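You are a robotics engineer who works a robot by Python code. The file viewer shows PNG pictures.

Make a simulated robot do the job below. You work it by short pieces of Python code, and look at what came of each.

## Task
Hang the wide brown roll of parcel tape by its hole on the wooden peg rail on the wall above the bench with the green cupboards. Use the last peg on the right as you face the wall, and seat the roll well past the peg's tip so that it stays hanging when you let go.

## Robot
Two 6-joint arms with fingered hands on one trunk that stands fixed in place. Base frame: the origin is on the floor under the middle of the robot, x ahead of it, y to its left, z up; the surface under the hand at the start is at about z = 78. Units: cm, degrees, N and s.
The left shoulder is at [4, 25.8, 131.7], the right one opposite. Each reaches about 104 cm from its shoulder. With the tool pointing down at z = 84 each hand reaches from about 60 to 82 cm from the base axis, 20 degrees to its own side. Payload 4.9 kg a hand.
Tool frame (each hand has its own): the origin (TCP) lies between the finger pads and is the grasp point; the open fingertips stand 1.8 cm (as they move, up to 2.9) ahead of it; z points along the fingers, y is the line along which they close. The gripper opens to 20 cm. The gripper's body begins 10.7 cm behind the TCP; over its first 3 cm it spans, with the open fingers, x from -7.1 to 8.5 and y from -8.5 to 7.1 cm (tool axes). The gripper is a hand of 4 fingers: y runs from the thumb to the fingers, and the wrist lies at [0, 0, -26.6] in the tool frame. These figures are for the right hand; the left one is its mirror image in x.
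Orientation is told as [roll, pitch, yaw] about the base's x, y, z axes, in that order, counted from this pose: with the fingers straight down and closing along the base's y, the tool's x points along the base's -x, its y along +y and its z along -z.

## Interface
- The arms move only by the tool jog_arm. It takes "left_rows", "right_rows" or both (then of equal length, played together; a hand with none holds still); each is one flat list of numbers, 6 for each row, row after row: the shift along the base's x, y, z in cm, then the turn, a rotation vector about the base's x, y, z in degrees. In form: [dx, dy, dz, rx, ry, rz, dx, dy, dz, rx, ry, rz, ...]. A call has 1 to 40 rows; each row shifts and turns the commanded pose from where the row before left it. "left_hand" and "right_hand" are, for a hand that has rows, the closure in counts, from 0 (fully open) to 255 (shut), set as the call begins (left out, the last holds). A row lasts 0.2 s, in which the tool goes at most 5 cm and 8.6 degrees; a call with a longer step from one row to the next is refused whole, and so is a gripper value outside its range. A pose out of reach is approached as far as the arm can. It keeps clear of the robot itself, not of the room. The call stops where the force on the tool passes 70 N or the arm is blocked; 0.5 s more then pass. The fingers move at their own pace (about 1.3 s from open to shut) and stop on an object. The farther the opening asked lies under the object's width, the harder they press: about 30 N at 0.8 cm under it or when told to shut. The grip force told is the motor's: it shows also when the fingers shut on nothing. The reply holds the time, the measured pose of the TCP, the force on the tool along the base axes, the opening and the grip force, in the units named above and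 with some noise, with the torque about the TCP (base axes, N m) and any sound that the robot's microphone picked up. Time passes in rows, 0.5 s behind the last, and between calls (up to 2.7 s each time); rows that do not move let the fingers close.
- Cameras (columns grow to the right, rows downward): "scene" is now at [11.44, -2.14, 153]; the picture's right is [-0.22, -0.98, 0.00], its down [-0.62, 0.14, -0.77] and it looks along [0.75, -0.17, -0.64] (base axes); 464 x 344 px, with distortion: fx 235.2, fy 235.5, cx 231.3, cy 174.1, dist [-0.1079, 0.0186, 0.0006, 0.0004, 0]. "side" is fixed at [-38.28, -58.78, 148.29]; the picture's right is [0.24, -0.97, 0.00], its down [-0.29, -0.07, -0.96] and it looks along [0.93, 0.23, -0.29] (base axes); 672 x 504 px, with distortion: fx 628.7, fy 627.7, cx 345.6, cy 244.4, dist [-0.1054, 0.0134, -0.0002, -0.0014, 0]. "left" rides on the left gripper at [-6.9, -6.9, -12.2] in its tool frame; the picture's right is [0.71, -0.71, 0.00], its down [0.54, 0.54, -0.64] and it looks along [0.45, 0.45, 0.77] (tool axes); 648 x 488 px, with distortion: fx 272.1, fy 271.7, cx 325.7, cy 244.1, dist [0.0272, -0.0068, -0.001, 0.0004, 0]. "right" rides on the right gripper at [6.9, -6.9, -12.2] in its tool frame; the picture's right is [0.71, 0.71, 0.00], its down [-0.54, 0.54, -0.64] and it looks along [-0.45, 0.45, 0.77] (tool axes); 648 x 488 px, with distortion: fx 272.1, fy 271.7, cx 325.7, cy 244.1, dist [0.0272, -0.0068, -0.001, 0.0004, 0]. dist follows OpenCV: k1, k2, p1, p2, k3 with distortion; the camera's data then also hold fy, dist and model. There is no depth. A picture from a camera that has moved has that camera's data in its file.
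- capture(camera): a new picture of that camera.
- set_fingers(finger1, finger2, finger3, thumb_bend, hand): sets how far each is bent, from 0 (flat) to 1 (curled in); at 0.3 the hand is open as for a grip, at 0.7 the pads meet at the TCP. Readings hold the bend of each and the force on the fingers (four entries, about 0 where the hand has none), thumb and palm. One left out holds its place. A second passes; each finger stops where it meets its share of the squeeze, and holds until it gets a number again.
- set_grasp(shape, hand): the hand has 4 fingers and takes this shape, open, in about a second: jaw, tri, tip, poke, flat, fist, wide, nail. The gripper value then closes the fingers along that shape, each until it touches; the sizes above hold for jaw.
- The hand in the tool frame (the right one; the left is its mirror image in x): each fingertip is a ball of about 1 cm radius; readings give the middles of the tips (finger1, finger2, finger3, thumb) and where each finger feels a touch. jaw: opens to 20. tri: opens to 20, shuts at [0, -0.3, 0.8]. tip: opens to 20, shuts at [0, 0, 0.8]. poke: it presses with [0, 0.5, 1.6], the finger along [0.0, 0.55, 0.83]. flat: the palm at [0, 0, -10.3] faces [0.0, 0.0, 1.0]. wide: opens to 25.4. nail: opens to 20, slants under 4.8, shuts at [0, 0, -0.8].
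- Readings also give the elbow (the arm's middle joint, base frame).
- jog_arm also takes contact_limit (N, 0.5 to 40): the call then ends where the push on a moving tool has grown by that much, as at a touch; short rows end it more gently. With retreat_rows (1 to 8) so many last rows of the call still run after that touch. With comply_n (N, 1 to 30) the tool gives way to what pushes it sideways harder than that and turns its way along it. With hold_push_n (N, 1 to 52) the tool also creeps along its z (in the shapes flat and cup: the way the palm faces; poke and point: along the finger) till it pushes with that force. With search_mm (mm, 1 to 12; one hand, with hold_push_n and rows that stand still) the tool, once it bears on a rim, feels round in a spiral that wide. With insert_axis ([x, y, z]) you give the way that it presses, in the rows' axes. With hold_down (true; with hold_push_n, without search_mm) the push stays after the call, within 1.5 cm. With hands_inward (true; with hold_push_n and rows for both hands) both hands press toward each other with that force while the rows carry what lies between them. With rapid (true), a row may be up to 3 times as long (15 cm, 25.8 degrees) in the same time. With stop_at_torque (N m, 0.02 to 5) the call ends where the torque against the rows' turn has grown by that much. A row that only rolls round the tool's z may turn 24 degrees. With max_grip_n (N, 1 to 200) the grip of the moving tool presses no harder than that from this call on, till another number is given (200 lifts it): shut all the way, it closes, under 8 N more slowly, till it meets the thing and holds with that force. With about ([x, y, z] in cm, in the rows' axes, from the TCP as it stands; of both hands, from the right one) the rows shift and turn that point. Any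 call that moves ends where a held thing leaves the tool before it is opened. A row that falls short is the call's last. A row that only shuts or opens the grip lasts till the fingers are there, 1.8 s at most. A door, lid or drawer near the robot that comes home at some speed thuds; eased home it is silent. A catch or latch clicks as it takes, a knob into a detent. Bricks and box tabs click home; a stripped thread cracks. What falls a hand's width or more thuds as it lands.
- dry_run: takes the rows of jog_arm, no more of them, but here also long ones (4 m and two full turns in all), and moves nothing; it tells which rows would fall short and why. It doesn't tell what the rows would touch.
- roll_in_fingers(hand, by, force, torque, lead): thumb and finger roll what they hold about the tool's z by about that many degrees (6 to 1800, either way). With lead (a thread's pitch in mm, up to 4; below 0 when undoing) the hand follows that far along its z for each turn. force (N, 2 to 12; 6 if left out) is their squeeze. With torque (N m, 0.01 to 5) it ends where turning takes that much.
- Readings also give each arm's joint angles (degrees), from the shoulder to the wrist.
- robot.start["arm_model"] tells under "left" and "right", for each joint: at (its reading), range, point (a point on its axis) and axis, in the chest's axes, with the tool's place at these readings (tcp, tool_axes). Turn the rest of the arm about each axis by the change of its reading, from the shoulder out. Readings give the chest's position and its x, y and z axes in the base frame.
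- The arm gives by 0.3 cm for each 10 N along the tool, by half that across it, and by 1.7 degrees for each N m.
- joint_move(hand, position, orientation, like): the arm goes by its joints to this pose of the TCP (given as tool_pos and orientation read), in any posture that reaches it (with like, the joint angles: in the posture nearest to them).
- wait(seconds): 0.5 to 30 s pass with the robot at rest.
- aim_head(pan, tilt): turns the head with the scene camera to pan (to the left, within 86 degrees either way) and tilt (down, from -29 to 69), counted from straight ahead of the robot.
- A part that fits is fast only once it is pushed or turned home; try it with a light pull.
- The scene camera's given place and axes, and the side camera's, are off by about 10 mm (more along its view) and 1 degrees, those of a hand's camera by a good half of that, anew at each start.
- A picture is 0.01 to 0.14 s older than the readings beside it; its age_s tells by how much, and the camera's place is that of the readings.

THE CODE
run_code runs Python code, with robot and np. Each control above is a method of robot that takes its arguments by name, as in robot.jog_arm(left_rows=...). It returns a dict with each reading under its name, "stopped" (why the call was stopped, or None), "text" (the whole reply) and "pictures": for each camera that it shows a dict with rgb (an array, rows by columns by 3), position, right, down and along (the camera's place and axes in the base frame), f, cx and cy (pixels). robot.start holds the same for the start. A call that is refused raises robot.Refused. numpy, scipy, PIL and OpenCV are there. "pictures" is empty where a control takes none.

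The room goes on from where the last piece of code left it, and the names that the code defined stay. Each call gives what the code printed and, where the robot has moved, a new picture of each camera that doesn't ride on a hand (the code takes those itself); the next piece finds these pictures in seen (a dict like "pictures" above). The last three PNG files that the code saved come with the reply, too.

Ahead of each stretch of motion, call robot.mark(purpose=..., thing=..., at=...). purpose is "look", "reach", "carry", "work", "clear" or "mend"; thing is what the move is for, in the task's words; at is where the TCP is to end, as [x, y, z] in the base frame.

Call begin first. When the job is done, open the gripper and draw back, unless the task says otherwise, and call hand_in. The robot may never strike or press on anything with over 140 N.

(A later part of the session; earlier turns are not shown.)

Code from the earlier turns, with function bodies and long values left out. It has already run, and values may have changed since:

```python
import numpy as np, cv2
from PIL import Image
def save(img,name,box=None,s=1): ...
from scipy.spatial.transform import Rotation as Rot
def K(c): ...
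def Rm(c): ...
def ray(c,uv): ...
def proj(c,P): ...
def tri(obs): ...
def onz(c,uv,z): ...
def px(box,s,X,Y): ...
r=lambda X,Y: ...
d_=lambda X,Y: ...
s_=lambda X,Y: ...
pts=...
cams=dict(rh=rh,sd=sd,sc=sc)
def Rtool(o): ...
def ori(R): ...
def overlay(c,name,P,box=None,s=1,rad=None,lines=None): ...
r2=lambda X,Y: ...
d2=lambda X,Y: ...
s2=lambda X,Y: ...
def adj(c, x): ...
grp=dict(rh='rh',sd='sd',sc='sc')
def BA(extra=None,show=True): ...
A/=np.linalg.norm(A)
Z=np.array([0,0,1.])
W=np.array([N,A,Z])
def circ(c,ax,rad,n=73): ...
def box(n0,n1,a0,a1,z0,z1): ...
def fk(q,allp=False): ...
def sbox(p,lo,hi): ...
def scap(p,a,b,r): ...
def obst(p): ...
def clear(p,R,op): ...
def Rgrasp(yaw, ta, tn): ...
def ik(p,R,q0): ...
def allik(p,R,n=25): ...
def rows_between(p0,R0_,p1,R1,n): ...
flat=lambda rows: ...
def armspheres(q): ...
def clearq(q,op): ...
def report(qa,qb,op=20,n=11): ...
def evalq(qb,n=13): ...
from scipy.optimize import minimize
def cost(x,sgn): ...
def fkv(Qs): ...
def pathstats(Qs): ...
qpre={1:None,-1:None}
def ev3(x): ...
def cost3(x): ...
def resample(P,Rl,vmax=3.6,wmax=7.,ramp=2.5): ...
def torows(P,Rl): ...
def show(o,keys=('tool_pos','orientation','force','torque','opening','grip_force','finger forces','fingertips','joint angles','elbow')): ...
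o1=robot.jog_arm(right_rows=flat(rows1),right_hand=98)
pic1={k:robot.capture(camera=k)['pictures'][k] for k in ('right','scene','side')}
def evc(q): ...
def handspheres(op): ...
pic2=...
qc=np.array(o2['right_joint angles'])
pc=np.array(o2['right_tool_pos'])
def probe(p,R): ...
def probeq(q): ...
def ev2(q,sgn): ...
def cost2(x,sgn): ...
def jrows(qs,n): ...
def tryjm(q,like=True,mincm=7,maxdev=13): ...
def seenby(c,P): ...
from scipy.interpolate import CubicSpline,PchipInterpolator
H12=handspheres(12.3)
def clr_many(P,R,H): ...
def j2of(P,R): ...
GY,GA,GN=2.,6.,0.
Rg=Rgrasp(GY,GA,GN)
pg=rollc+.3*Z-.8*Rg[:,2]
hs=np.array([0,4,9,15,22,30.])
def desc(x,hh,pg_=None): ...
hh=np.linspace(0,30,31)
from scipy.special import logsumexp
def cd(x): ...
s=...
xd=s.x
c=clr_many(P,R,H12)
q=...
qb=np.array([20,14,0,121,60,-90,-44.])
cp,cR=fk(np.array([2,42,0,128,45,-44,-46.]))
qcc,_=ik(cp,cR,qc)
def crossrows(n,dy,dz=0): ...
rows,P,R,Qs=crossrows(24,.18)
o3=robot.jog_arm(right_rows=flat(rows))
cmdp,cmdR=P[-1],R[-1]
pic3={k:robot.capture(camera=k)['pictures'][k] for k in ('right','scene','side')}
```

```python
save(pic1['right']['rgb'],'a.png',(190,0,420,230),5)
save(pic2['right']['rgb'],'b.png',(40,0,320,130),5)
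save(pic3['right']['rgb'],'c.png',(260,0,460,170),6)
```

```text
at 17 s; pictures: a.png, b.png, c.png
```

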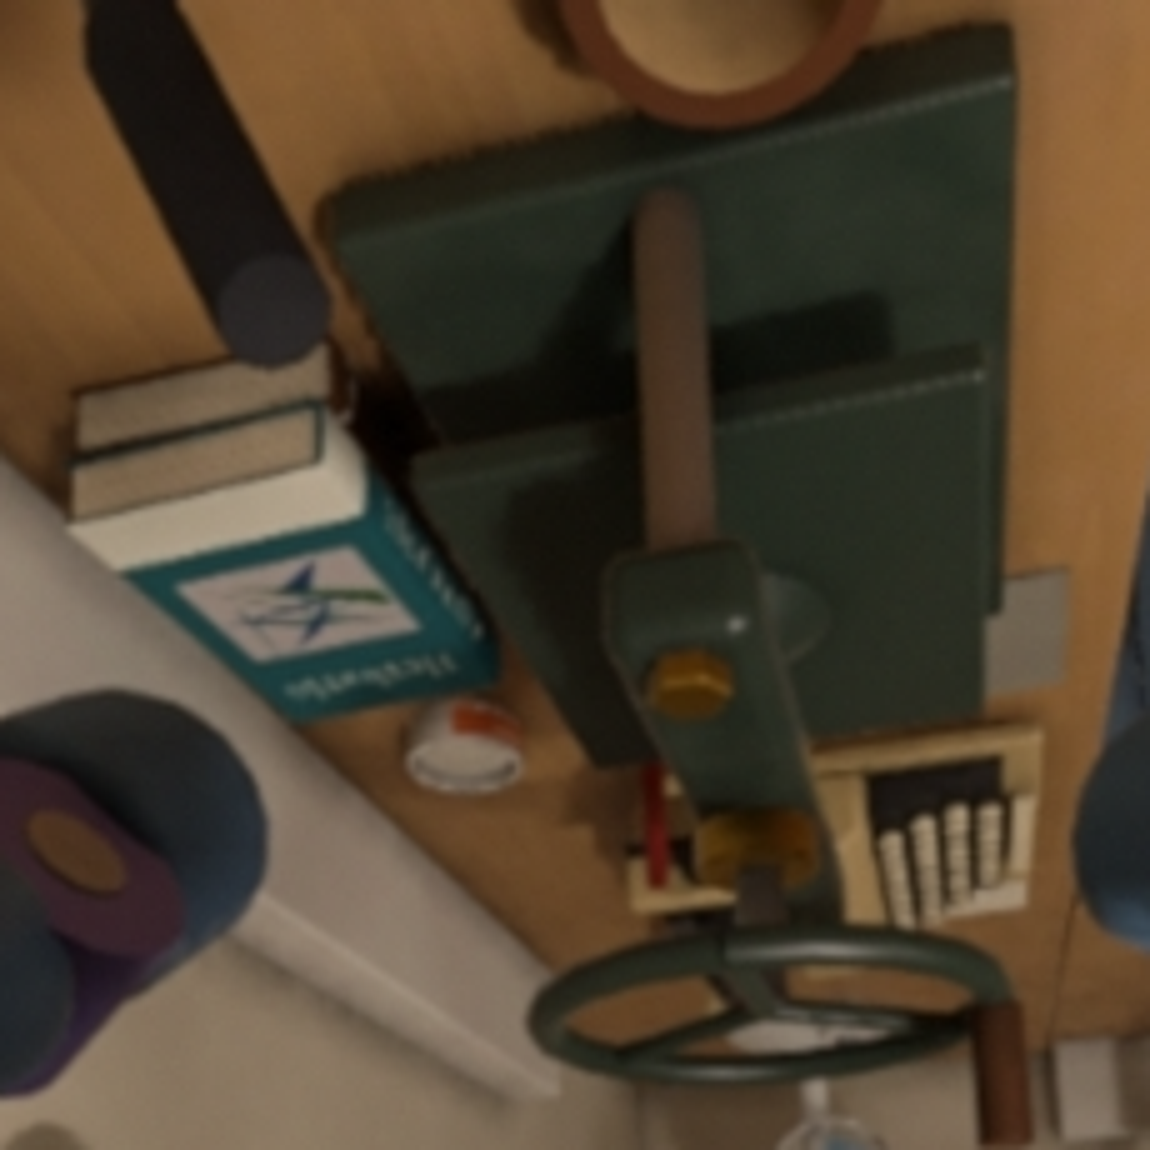

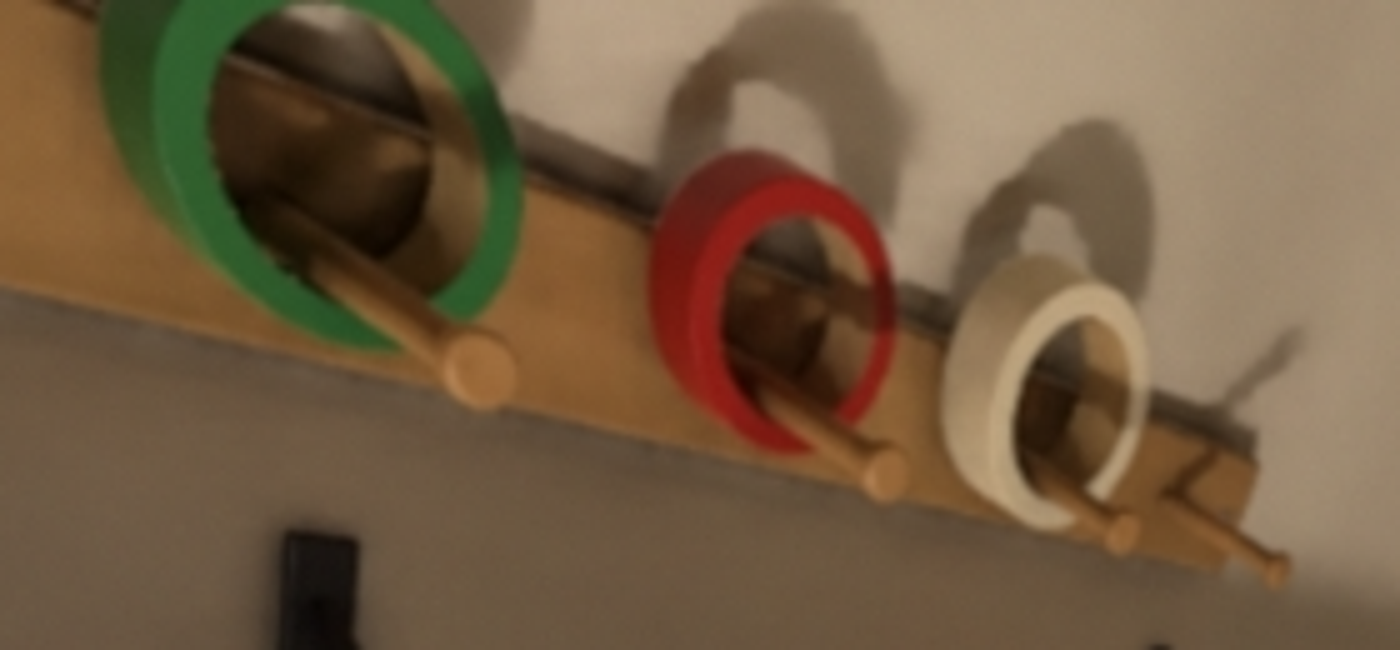

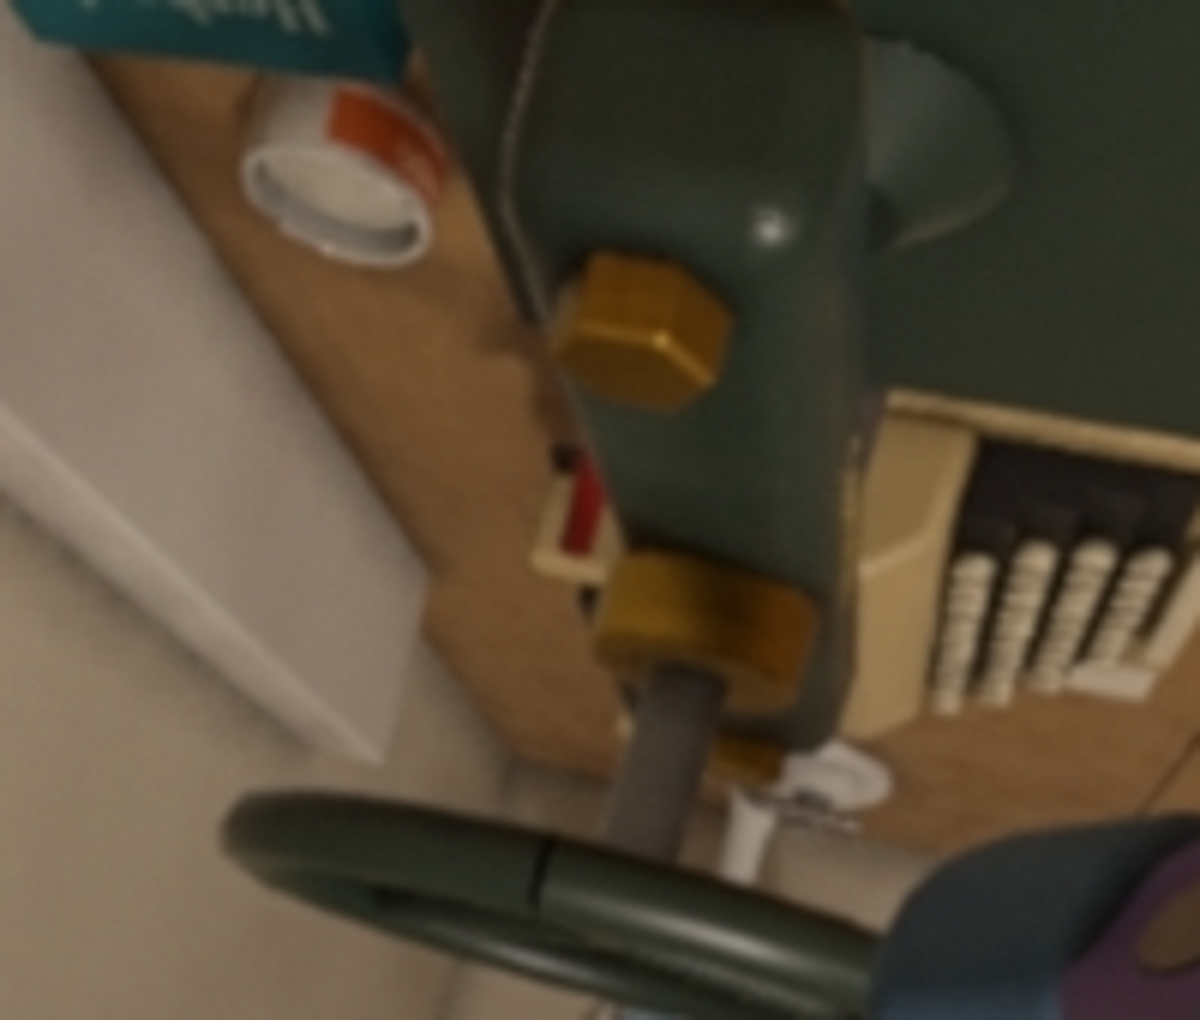

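```python
cams.update(h1=pic1['right'],h2=pic2['right'],h3=pic3['right']);grp.update(h1='rh',h2='rh',h3='rh')
a1=lambda X,Y:px((190,0),5,X,Y);a2=lambda X,Y:px((40,0),5,X,Y);a3=lambda X,Y:px((260,0),6,X,Y)
pts['lever']['h1']=a1(274,310);pts['nut']['h1']=a1(692,696);pts['nut']['h3']=a3(640,370)
pts['pressFR']['h1']=a1(1010,78);pts['pressBR']['h1']=a1(338,245);pts['platFR']['h1']=a1(982,376);pts['bookTL']['h1']=a1(295,722);pts['bookTL']['h3']=a3(40,42)
pts['trunk']['h1']=a1(558,1092);pts['trunk']['h3']=a3(382,762);pts['trunk']['h2']=px((0,0),2,789,115)
pts['peg1tip']['h2']=a2(1282,569);pts['peg1tip']['h1']=px((0,0),2,497,538);pts['railTL']['h2']=a2(1222,570)
pts['peg2tip']=dict(h2=a2(1124,534),sd=px((240,60),6,645,637))
pts['peg3tip']=dict(h2=a2(888,473),sd=px((240,60),6,831,686))
pts['bracket2bot']['h2']=a2(320,535)
pts.pop('beamcorner')
def extra(C,Q):
    r=[]
    t=[W@Q[k] for k in ('peg1tip','peg2tip','peg3tip','peg5tip','pegtip')];kk=np.array([0,1,2,4,5.])
    T=np.array(t);B=np.c_[np.ones(5),kk];res=T-B@np.linalg.lstsq(B,T,rcond=None)[0]
    return list(res.ravel()/.1)
cx,C,Q=BA(extra,False);print(cx)
for n in pts: print(n,W@Q[n],{c:round(float(np.linalg.norm(proj(C[c],Q[n])[0]-uv)),1) for c,uv in pts[n].items()})
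rc=Q['rolltop'].copy()
L=[circ(rc,Z,4.9),circ(rc,Z,3.8)]+box(67.7,72.9,44.4,77,94.8,98.5)+box(58.3,82.6,44.4,77,78,80.9)
overlay(C['h1'],'a.png',None,(190,0,420,230),5,lines=L)
overlay(C['h3'],'b.png',None,(260,0,460,170),6,lines=box(67.7,72.9,44.4,77,94.8,98.5))
```

```text
{'rh': array([-0.16, -1.12, -0.51, -0.13,  0.98, -0.22]), 'sd': array([-0.03,  0.4 ,  0.05,  0.13,  0.03, -0.03]), 'sc': array([ 0.33, -0.78, -0.28,  0.67, -0.57,  0.25])}
rolltop [66.04 37.73 82.44] {'rh': 0.5, 'sd': 0.3, 'sc': 0.1}
boardFR [56.03 18.52 79.25] {'rh': 0.4, 'sd': 0.1, 'sc': 0.4}
boardFL [55.98 30.24 79.28] {'rh': 0.3, 'sd': 0.2, 'sc': 0.2}
boardBR [87.75 18.77 79.25] {'rh': 0.4, 'sd': 0.3, 'sc': 0.1}
pressFR [57.78 45.39 80.55] {'rh': 1.4, 'sd': 0.5, 'sc': 0.3, 'h1': 0.6}
pressBR [82.23 45.55 80.64] {'rh': 1.2, 'sd': 0.5, 'sc': 0.6, 'h1': 0.4}
lever [ 73.61  24.51 102.58] {'rh': 0.8, 'sd': 0.3, 'sc': 0.4, 'h1': 0.4}
nut [69.67 46.73 99.66] {'rh': 0.1, 'sd': 0.7, 'sc': 0.4, 'h1': 1.1, 'h3': 1.3}
pegtip [100.71   9.25 120.07] {'sd': 0.3, 'sc': 0.3}
pegbase [108.34   9.47 119.86] {'sd': 0.1, 'sc': 0.2}
peg5tip [100.72  22.49 120.1 ] {'sd': 0.1, 'sc': 0.2}
screw [108.24   3.35 119.99] {'sd': 0.0, 'sc': 0.0}
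railTR [108.48   1.47 122.91] {'sd': 0.2, 'sc': 0.8}
railBR [108.59   1.46 117.06] {'sd': 0.1, 'sc': 0.1}
railTL [108.02  82.89 123.02] {'sd': 0.4, 'sc': 0.3, 'h2': 0.2}
peg1tip [100.77  75.49 120.17] {'sd': 0.4, 'sc': 0.7, 'rh': 0.5, 'h2': 0.4, 'h1': 0.2}
bluelever [ 70.94  -1.65 100.95] {'sd': 0.5, 'sc': 0.2, 'rh': 0.7}
bracketbot [109.58  -5.83 128.05] {'sd': 0.0, 'sc': 0.0}
bracket2bot [109.54  38.32 128.25] {'sd': 0.3, 'sc': 0.4, 'h2': 0.1}
booksFL [ 89.93  11.56 145.06] {'sd': 0.3, 'sc': 0.5}
hub [ 69.64  61.33 106.99] {'rh': 0.5, 'sd': 0.3, 'sc': 0.4}
platFR [59.17 49.28 87.92] {'rh': 1.2, 'sd': 1.0, 'sc': 0.3, 'h1': 0.6}
platFL [58.94 74.22 88.02] {'sd': 0.0, 'sc': 0.0}
pressFL [57.53 77.9  80.62] {'sd': 0.3, 'sc': 0.3}
bookTL [97.6  71.45 84.26] {'rh': 0.1, 'sd': 0.6, 'sc': 0.5, 'h1': 1.1, 'h3': 0.3}
trunk [104.42 141.43  91.35] {'rh': 0.7, 'sd': 0.2, 'sc': 0.7, 'h1': 0.4, 'h3': 1.7, 'h2': 0.6}
matFL [55.05  5.11 79.23] {'rh': 0.4, 'sd': 0.2, 'sc': 0.3}
matFR [55.18 -8.27 79.29] {'rh': 0.2, 'sc': 0.5}
matBR [90.9  -8.24 79.13] {'rh': 0.3, 'sd': 0.3}
peg2tip [100.74  62.23 120.2 ] {'h2': 0.4, 'sd': 0.1}
peg3tip [100.72  48.99 120.15] {'h2': 0.2, 'sd': 0.4}
at 17 s; pictures: a.png, b.png
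```

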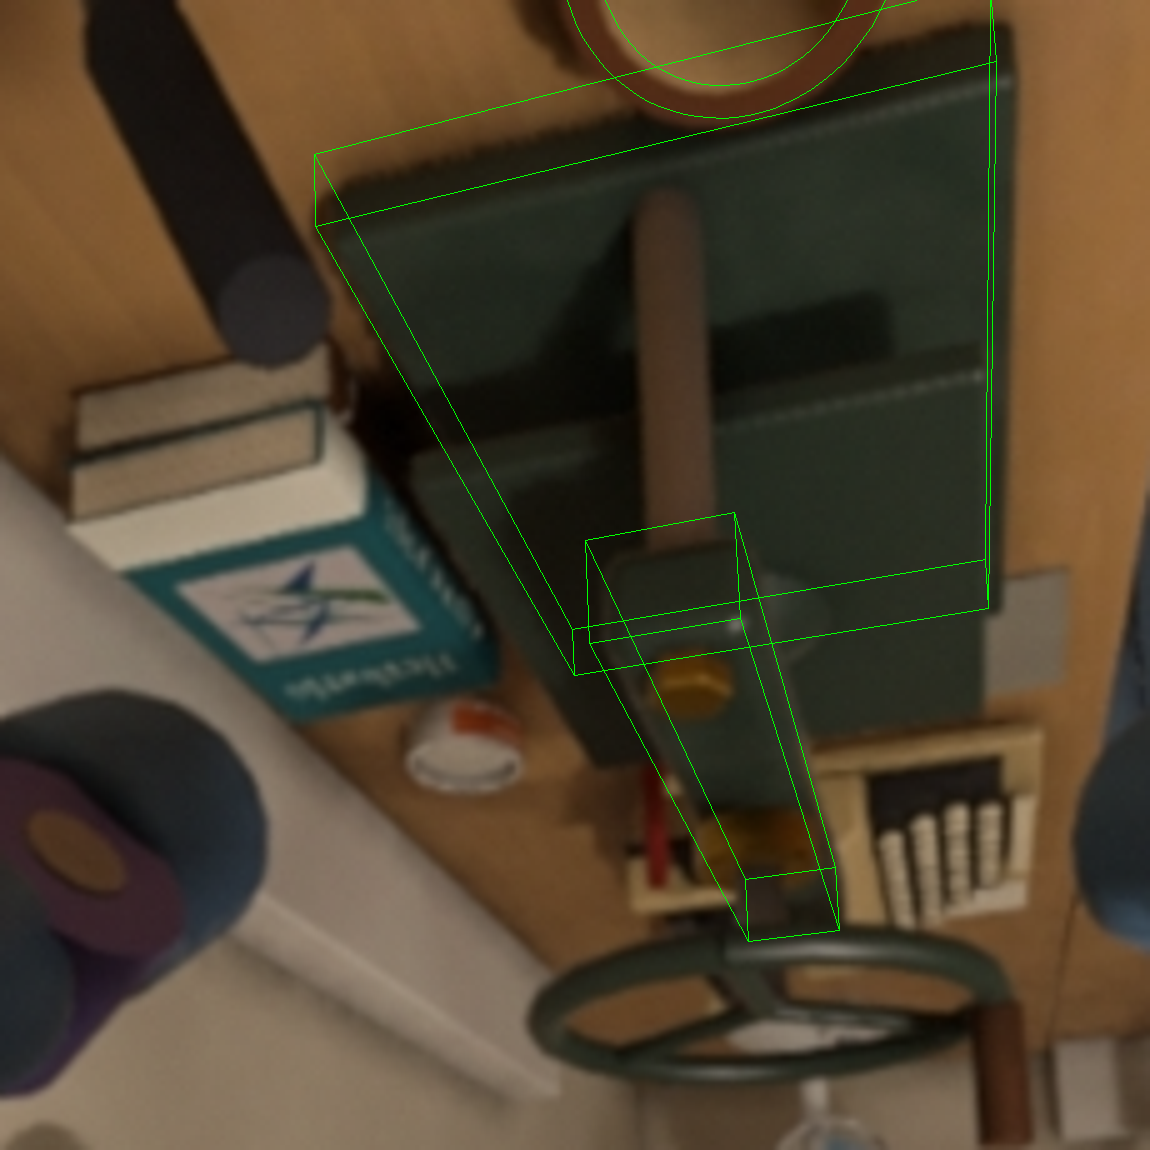

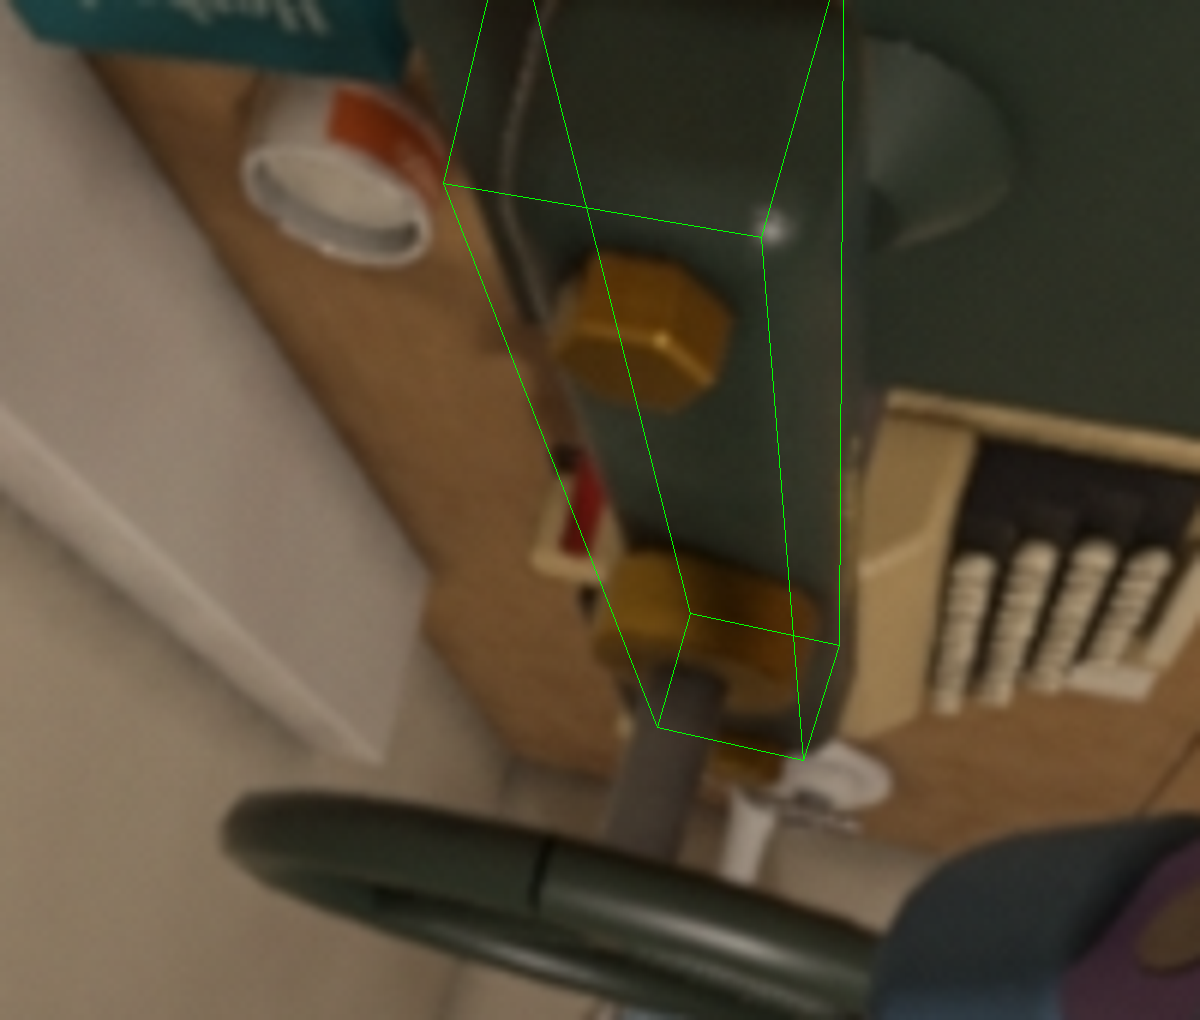

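```python
def obst(p):
    return dict(base=sbox(p,[57.5,45.1,78],[82.4,78,80.8]),post=scap(p,[69.7,46.75,80],[69.7,46.75,98.6],1.3),beam=sbox(p,[68.0,46.0,95.6],[71.4,77,97.5])-1,
      plat=sbox(p,[58.9,49.1,86.3],[80.5,74.3,88.1]),wheel=np.hypot(np.hypot(p[:,0]-69.65,p[:,1]-61.3)-9.9,p[:,2]-107.3)-.9,
      board=sbox(p,[55.9,18.5,78],[87.8,30.4,79.35]),bench=p[:,2]-77.9,lever=scap(p,[73.9,24.5,102],[80.7,24.5,87],1.4),emb=sbox(p,[72.5,22,79],[86,27.2,87]),
      blue=scap(p,[71,-1.7,101],[84,-1.7,89],2),shelf=sbox(p,[86,-12,140],[110,130,175]),wall=108.3-p[:,0],
      black=scap(p,[104,22.5,116.7],[107,22.5,116.7],5.3),brk=scap(p,[108,-6,128],[92,-6,140],1.))
def ovhand(c,name,o,box_,s,H):
    p=np.array(o['right_tool_pos']);R=Rtool(o['right_orientation']);X=p+H[:,:3]@R.T
    im=Image.fromarray(c['rgb'].astype(np.uint8)).crop(box_);im=np.array(im.resize((im.width*s,im.height*s),Image.BICUBIC))
    for x,uv,rad in zip(X,proj(c,X),H[:,3]):
        cv2.circle(im,(int((uv[0]+.5-box_[0])*s),int((uv[1]+.5-box_[1])*s)),int(rad*c['f']/np.dot(x-c['position'],c['along'])*s),(255,255,0),1)
    Image.fromarray(im).save(name)
ovhand(adj(pic1['scene'],cx['sc']),'a.png',o1,(255,45,440,185),7,H12)
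ovhand(adj(pic1['side'],cx['sd']),'b.png',o1,(260,60,420,260),6,H12)
ovhand(adj(pic3['scene'],cx['sc']),'c.png',o3,(165,115,315,255),8,H12)
```

```text
at 17 s; pictures: a.png, b.png, c.png
```

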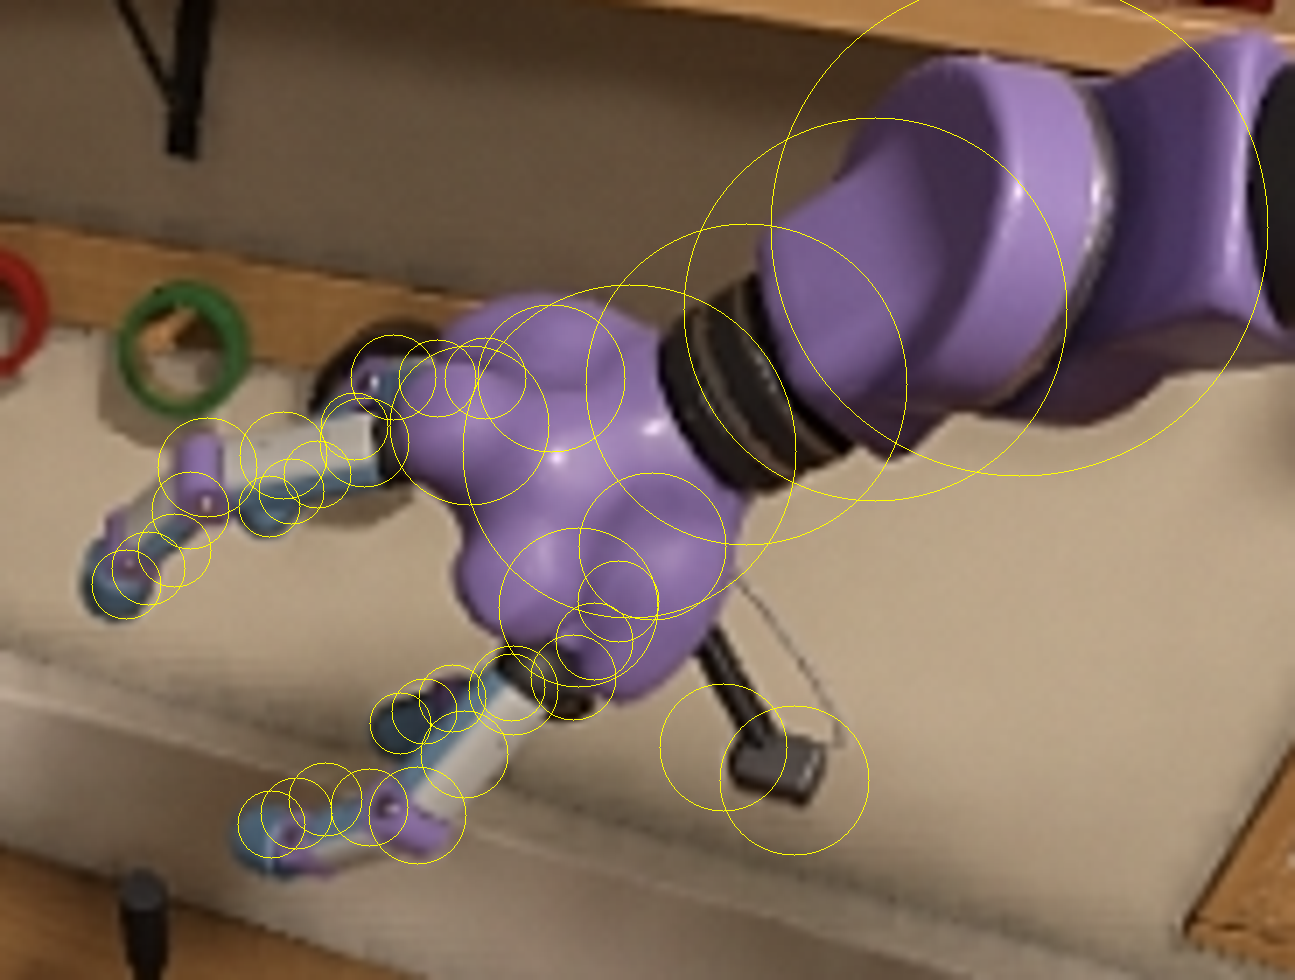

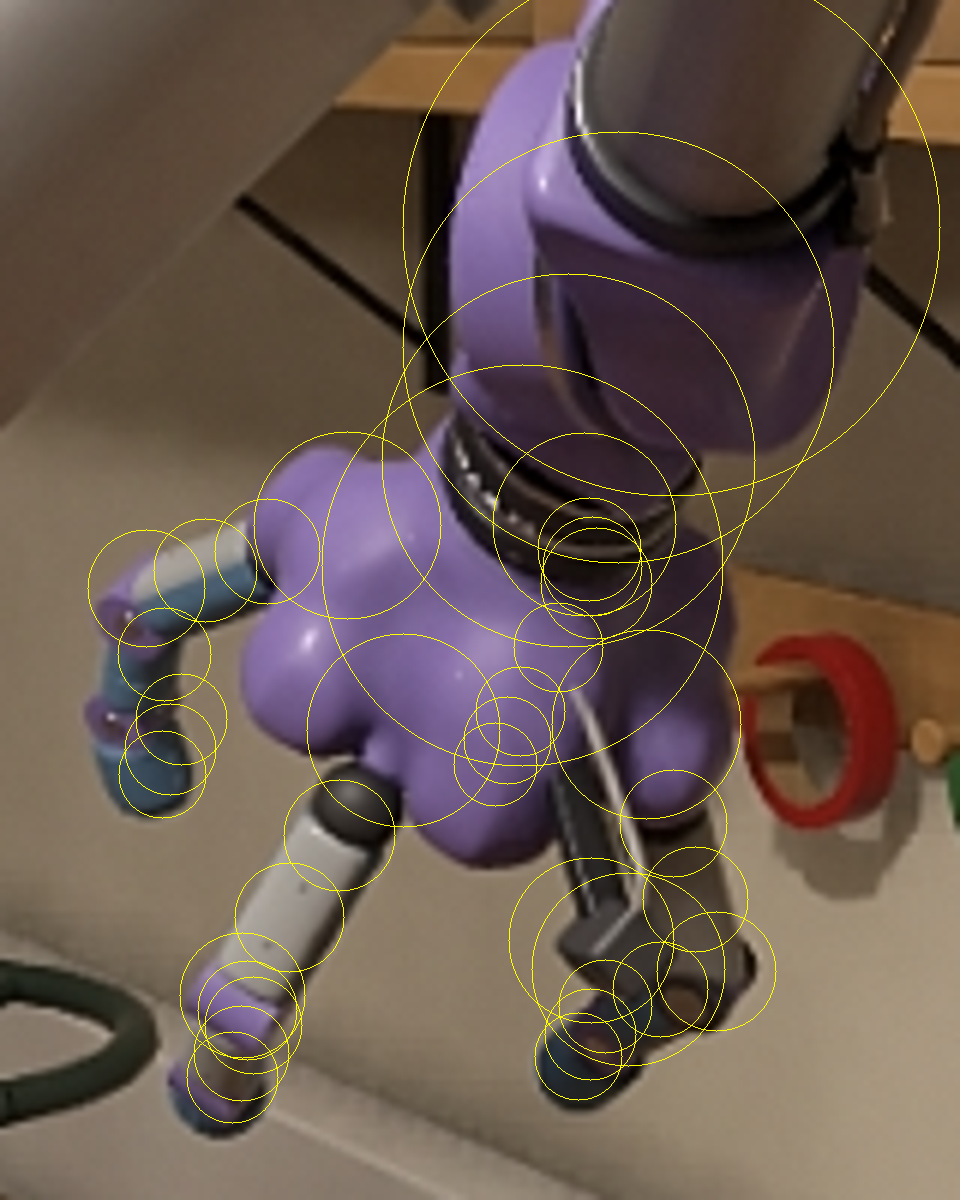

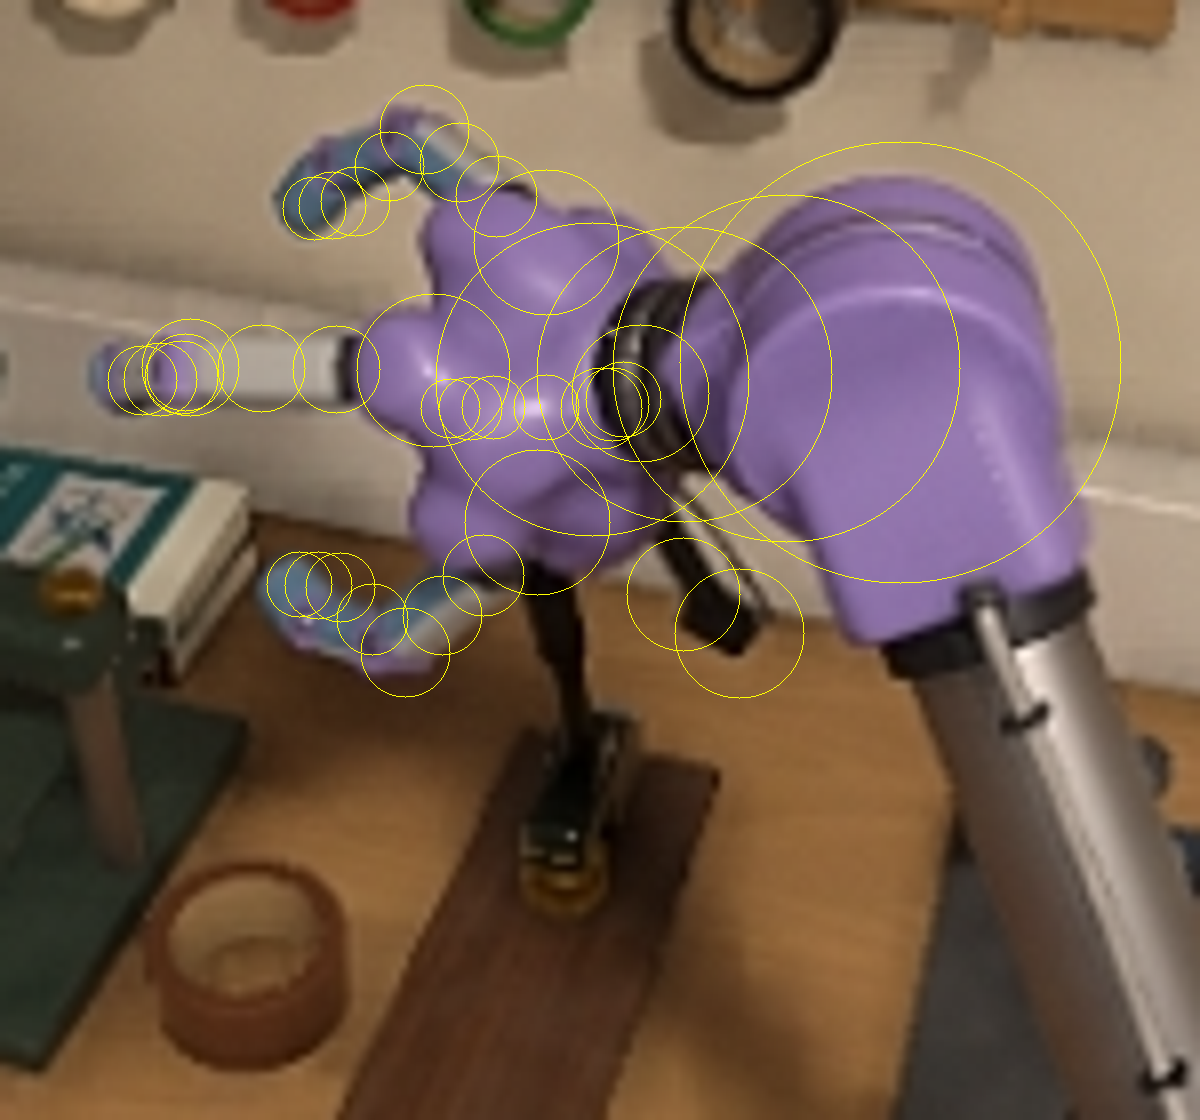

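```python
def handspheres(op):
    r=op/2+1;k=np.array([9.3,-5.8]);b=np.array([5.,-12.]);dj=np.array([r+1.05,-1.8]);out=[]
    ch=[(np.array([r,.7]),1.2),(np.array([r+.5,-.5]),1.35),(dj,1.3),((dj+k)/2,1.25),(k,1.55),(k*.67+b*.33,1.35),(k*.33+b*.67,1.35),(np.array([4.5,-12.8]),2.4)]
    for e in ([1,0],[0,1],[-1,0],[0,-1]):
        for (rr,z),rad in ch: out.append([e[0]*rr,e[1]*rr,z,rad])
    for e in ([1,1],[1,-1],[-1,1],[-1,-1]): out.append([3.4*e[0],3.4*e[1],-12.2,2.3])
    out+=[[0,0,-14,4.6],[0,0,-19,3.5],[0,0,-23,4.5],[0,0,-27,6.],[6.9,-6.9,-12.4,1.6],[7.9,-7.9,-13.8,1.8]]
    return np.array(out)
H12=handspheres(12.25)
rollc=W.T@[66.05,37.85,80.2]
def gpose(g):
    R=Rgrasp(g[0],g[1],g[2]);return rollc+.2*Z-.8*R[:,2]+g[3]*A,R
hs=np.array([0,3.5,8,13,19,26,np.nan])
def desc(x,hh):
    pg_,Rg_=gpose(x[:4]);h=hs.copy();h[-1]=cmdp[2]-pg_[2]
    end=np.r_[(W@(cmdp-pg_))[:2],W@Rot.from_matrix(cmdR@Rg_.T).as_rotvec(degrees=True)]
    V=np.vstack([np.zeros(5),[0,-.25,0,0,0],np.array(x[4:]).reshape(4,5),end]);hh=hh*h[-1];v=PchipInterpolator(h,V)(hh)
    return pg_+np.c_[v[:,0],v[:,1],hh]@W,Rot.from_rotvec(v[:,2:]@W,degrees=True).as_matrix()@Rg_,V,h
uu=np.linspace(0,1,40)
def cd(x):
    P,R,V,h=desc(x,uu);c=clr_many(P,R,H12);m=np.min([c[k] for k in ('post','beam','wheel','lever','plat','emb')]+[c['base']+.8,c['board']+.8,c['bench']+1.2],0)
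    sl=np.diff(V,axis=0)/np.diff(h)[:,None]
    return logsumexp(-2.5*m)/2.5+.3*np.maximum(0,-9.5-j2of(P,R)).max()+.25*(np.diff(sl,axis=0)**2*[3,3,.15,.15,.15]).sum()+.004*(x[1]**2+x[2]**2)
x0=np.r_[2,7,0,-.2,[-1,-2,1,-2,0],[-2.5,-3,2,-6,0],[-3,-4,6,-12,0],[-3,-5,12,-25,0]]
s=minimize(cd,x0,bounds=[(-8,10),(3,9),(-2,4),(-.4,0)]+[(-9,2),(-8,1),(-20,50),(-60,10),(-20,20)]*4,method='L-BFGS-B',options=dict(maxiter=200,eps=.02));xd=s.x;print(xd[:4]);print(desc(xd,uu)[2])
P,R,V,h=desc(xd,uu);c=clr_many(P,R,H12);q=np.array(o3['right_joint angles'])
for i in range(39,-1,-2):
    q,e=ik(P[i],R[i],q);print(round(uu[i]*h[-1],1),P[i],q,round(e,2),{k:round(float(v[i]),1) for k,v in c.items() if v[i]<4})
print({k:round(float(v.min()),1) for k,v in c.items()})
```

```text
[-0.52  5.47 -1.32 -0.01]
[[  0.     0.     0.     0.     0.  ]
 [  0.    -0.25   0.     0.     0.  ]
 [ -0.99  -1.89   0.57  -2.37  -1.59]
 [ -2.53  -3.75   1.45  -6.28  -1.57]
 [ -3.43  -5.59   6.35 -11.52  -0.09]
 [ -3.06  -6.61  23.25 -16.9   -0.85]
 [ -0.91  -6.94  55.14 -25.05  -4.65]]
34.8 [ 69.14 -20.4  116.04] [ 20.  14.   0. 121.  60. -90. -44.] 0.0 {}
33.1 [ 68.7  -19.99 114.25] [  22.9     9.73    0.    119.62   60.89 -103.26  -40.87] 0.0 {}
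31.3 [ 68.33 -19.59 112.46] [  25.47    5.36    0.    117.55   61.18 -115.03  -38.12] 0.0 {}
29.5 [ 68.04 -19.23 110.68] [  27.64    1.35    0.    114.93   60.91 -124.97  -35.68] 0.0 {}
27.7 [ 67.84 -18.93 108.89] [  29.43   -2.05    0.    111.88   60.2  -132.94  -33.55] 0.0 {}
25.9 [ 67.75 -18.71 107.1 ] [  30.89   -4.72    0.    108.49   59.15 -138.98  -31.77] 0.0 {}
24.1 [ 67.75 -18.49 105.32] [  32.25   -7.      0.    104.69   57.54 -143.65  -30.33] 0.0 {'lever': 3.9}
22.3 [ 67.83 -18.23 103.53] [  33.54   -8.92    0.    100.55   55.43 -146.92  -29.36] 0.0 {'lever': 3.6}
20.5 [ 67.98 -17.96 101.74] [  34.6   -10.19    0.     96.4    53.28 -148.46  -28.94] 0.0 {'lever': 3.5}
18.8 [ 68.19 -17.68  99.96] [  35.3   -10.68    0.     92.64   51.58 -148.17  -29.12] 0.0 {'lever': 3.6}
17.0 [ 68.61 -17.43  98.17] [  36.08  -10.63    0.     88.71   50.14 -146.63  -29.42] 0.0 {'lever': 3.1}
15.2 [ 69.21 -17.2   96.38] [  37.12  -10.3     0.     84.35   48.74 -144.26  -29.87] 0.0 {'lever': 2.6}
13.4 [ 69.9  -16.98  94.6 ] [  38.19   -9.76    0.     79.96   47.48 -141.14  -30.97] 0.0 {'lever': 2.7}
11.6 [ 70.65 -16.81  92.81] [  39.28   -9.03    0.     75.56   46.38 -137.4   -32.87] 0.0 {'lever': 3.1}
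9.8 [ 71.55 -16.71  91.02] [  40.74   -8.22    0.     70.56   45.23 -133.17  -35.14] 0.0 {'post': 3.7, 'beam': 3.0, 'lever': 3.5, 'emb': 4.0}
8.0 [ 72.42 -16.58  89.24] [  42.31   -7.56    0.     65.35   43.79 -128.72  -37.6 ] 0.0 {'post': 3.2, 'beam': 2.3, 'lever': 4.0, 'emb': 3.0}
6.3 [ 73.3  -16.35  87.45] [  44.32   -7.05    0.     59.38   42.21 -124.03  -40.67] 0.0 {'post': 2.7, 'beam': 2.0, 'emb': 2.5}
4.5 [ 74.08 -16.12  85.66] [  46.41   -6.67    0.     53.23   40.42 -119.14  -44.17] 0.0 {'post': 2.3, 'beam': 2.0, 'emb': 2.4}
2.7 [ 74.33 -15.95  83.88] [  46.95   -6.6     0.     49.74   38.33 -114.97  -46.62] 0.0 {'base': 2.5, 'post': 2.0, 'beam': 1.7, 'board': 2.6, 'bench': 3.5, 'emb': 1.9}
0.9 [ 74.42 -15.84  82.09] [  47.13   -6.55    0.     46.85   36.34 -111.05  -48.7 ] 0.0 {'base': 1.1, 'post': 1.9, 'beam': 1.6, 'plat': 3.4, 'board': 1.3, 'bench': 1.7, 'emb': 1.5}
{'base': 0.8, 'post': 1.9, 'beam': 1.6, 'plat': 3.4, 'wheel': 9.5, 'board': 1.0, 'bench': 0.8, 'lever': 2.5, 'emb': 1.5, 'blue': 17.7, 'shelf': 20.9, 'wall': 33.5, 'black': 27.2, 'brk': 34.3}
at 17 s; pictures: none, as the robot has not moved
```

```python
pg,Rg=gpose(xd[:4]);print(pg,ori(Rg))
P,R,V,h=desc(xd,np.linspace(1,9/34.8,80));P,R=resample(P,R,3.,6.5);rows=torows(P,R)
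t=robot.dry_run(right_rows=flat(rows+rows_between(P[-1],R[-1],pg,Rg,3)))['text'];print(len(rows),t)
if t.startswith('every row'):
    robot.mark(purpose='reach',thing='wide brown roll of parcel tape',at=[float(x) for x in pg])
    o4=robot.jog_arm(right_rows=flat(rows));show(o4);cmdp0,cmdR0=cmdp,cmdR;cmdp4,cmdR4=P[-1],R[-1];print(cmdp4,ori(cmdR4))
    pic4={k:robot.capture(camera=k)['pictures'][k] for k in ('right','scene','side')}
    rc=Q['rolltop'].copy()
    overlay(adj(pic4['right'],cx['rh']),'a.png',None,None,2,lines=[circ(rc,Z,4.9),circ(rc,Z,3.8),circ(rc-4.7*Z,Z,4.9)])
```

```text
[ 74.44 -15.83  81.2 ] [ 4.99 -2.61 -0.64]
14 every row is in reach
right fingertips at the last pose, as now bent (base frame): [[67.3, -15.7, 80.0], [74.5, -8.7, 81.0], [81.5, -15.8, 80.6], [74.4, -22.8, 79.8]]
t 20.5 stopped None
  tool_pos [71.99, -16.68, 90.28]
  orientation [3.5, -5.0, -2.0]
  force [0.7, 0.0, -0.6]
  torque [0.0, 0.03, 0.02]
  opening 12.24
  grip_force 0.0
  finger forces [0.0, 0.0, 0.0, 0.1, 0.0, 0.1]
  fingertips [[7.13, 0.01, 0.84], [0.04, 7.14, 0.75], [-7.1, -0.06, 0.85], [-0.06, -7.07, 0.75]]
  joint angles [41.7, -7.9, 0.0, 67.9, 44.8, -131.6, -36.0]
  elbow [30.5, -20.82, 105.96]
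["right joints allow a turn about the tool's z of: [200.0, -130.0]"]
[ 71.96 -16.66  90.21] [ 3.55 -5.39 -2.13]
at 20 s; pictures: scene, side, a.png
```

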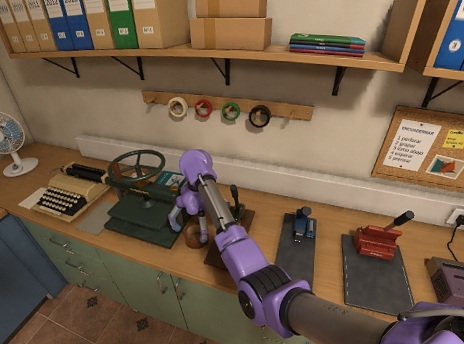

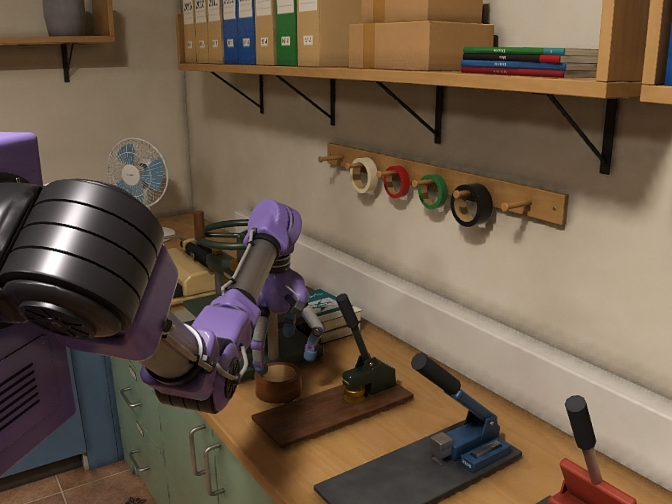

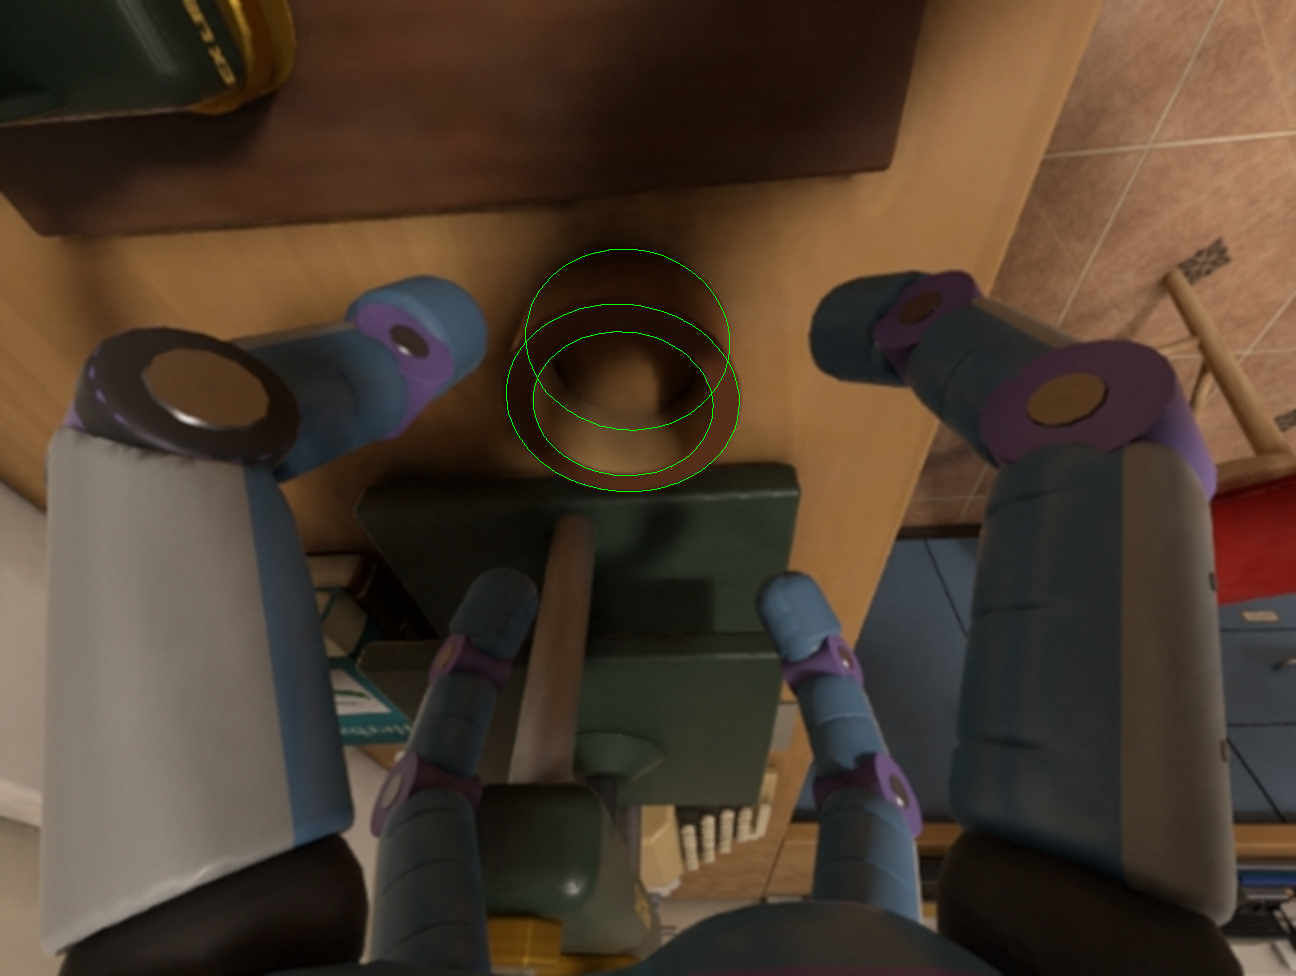

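```python
c4=adj(pic4['right'],cx['rh'])
g=dict(c4);g['rgb']=(255*(c4['rgb']/255.)**.55).astype(np.uint8)
overlay(g,'a.png',None,(230,105,400,270),7,lines=[circ(rc,Z,4.9),circ(rc,Z,3.8),circ(rc-4.7*Z,Z,4.9)])
overlay(g,'b.png',None,None,2,lines=box(57.5,82.4,45.1,78,78,80.8)+box(55.9,87.8,18.5,30.4,78,79.35)+box(72.5,86,22,27.2,83,87))
ovhand(adj(pic4['side'],cx['sd']),'c.png',o4,(225,260,385,420),7,H12[[0,8,16,24]])
```

```text
at 20 s; pictures: a.png, b.png, c.png
```

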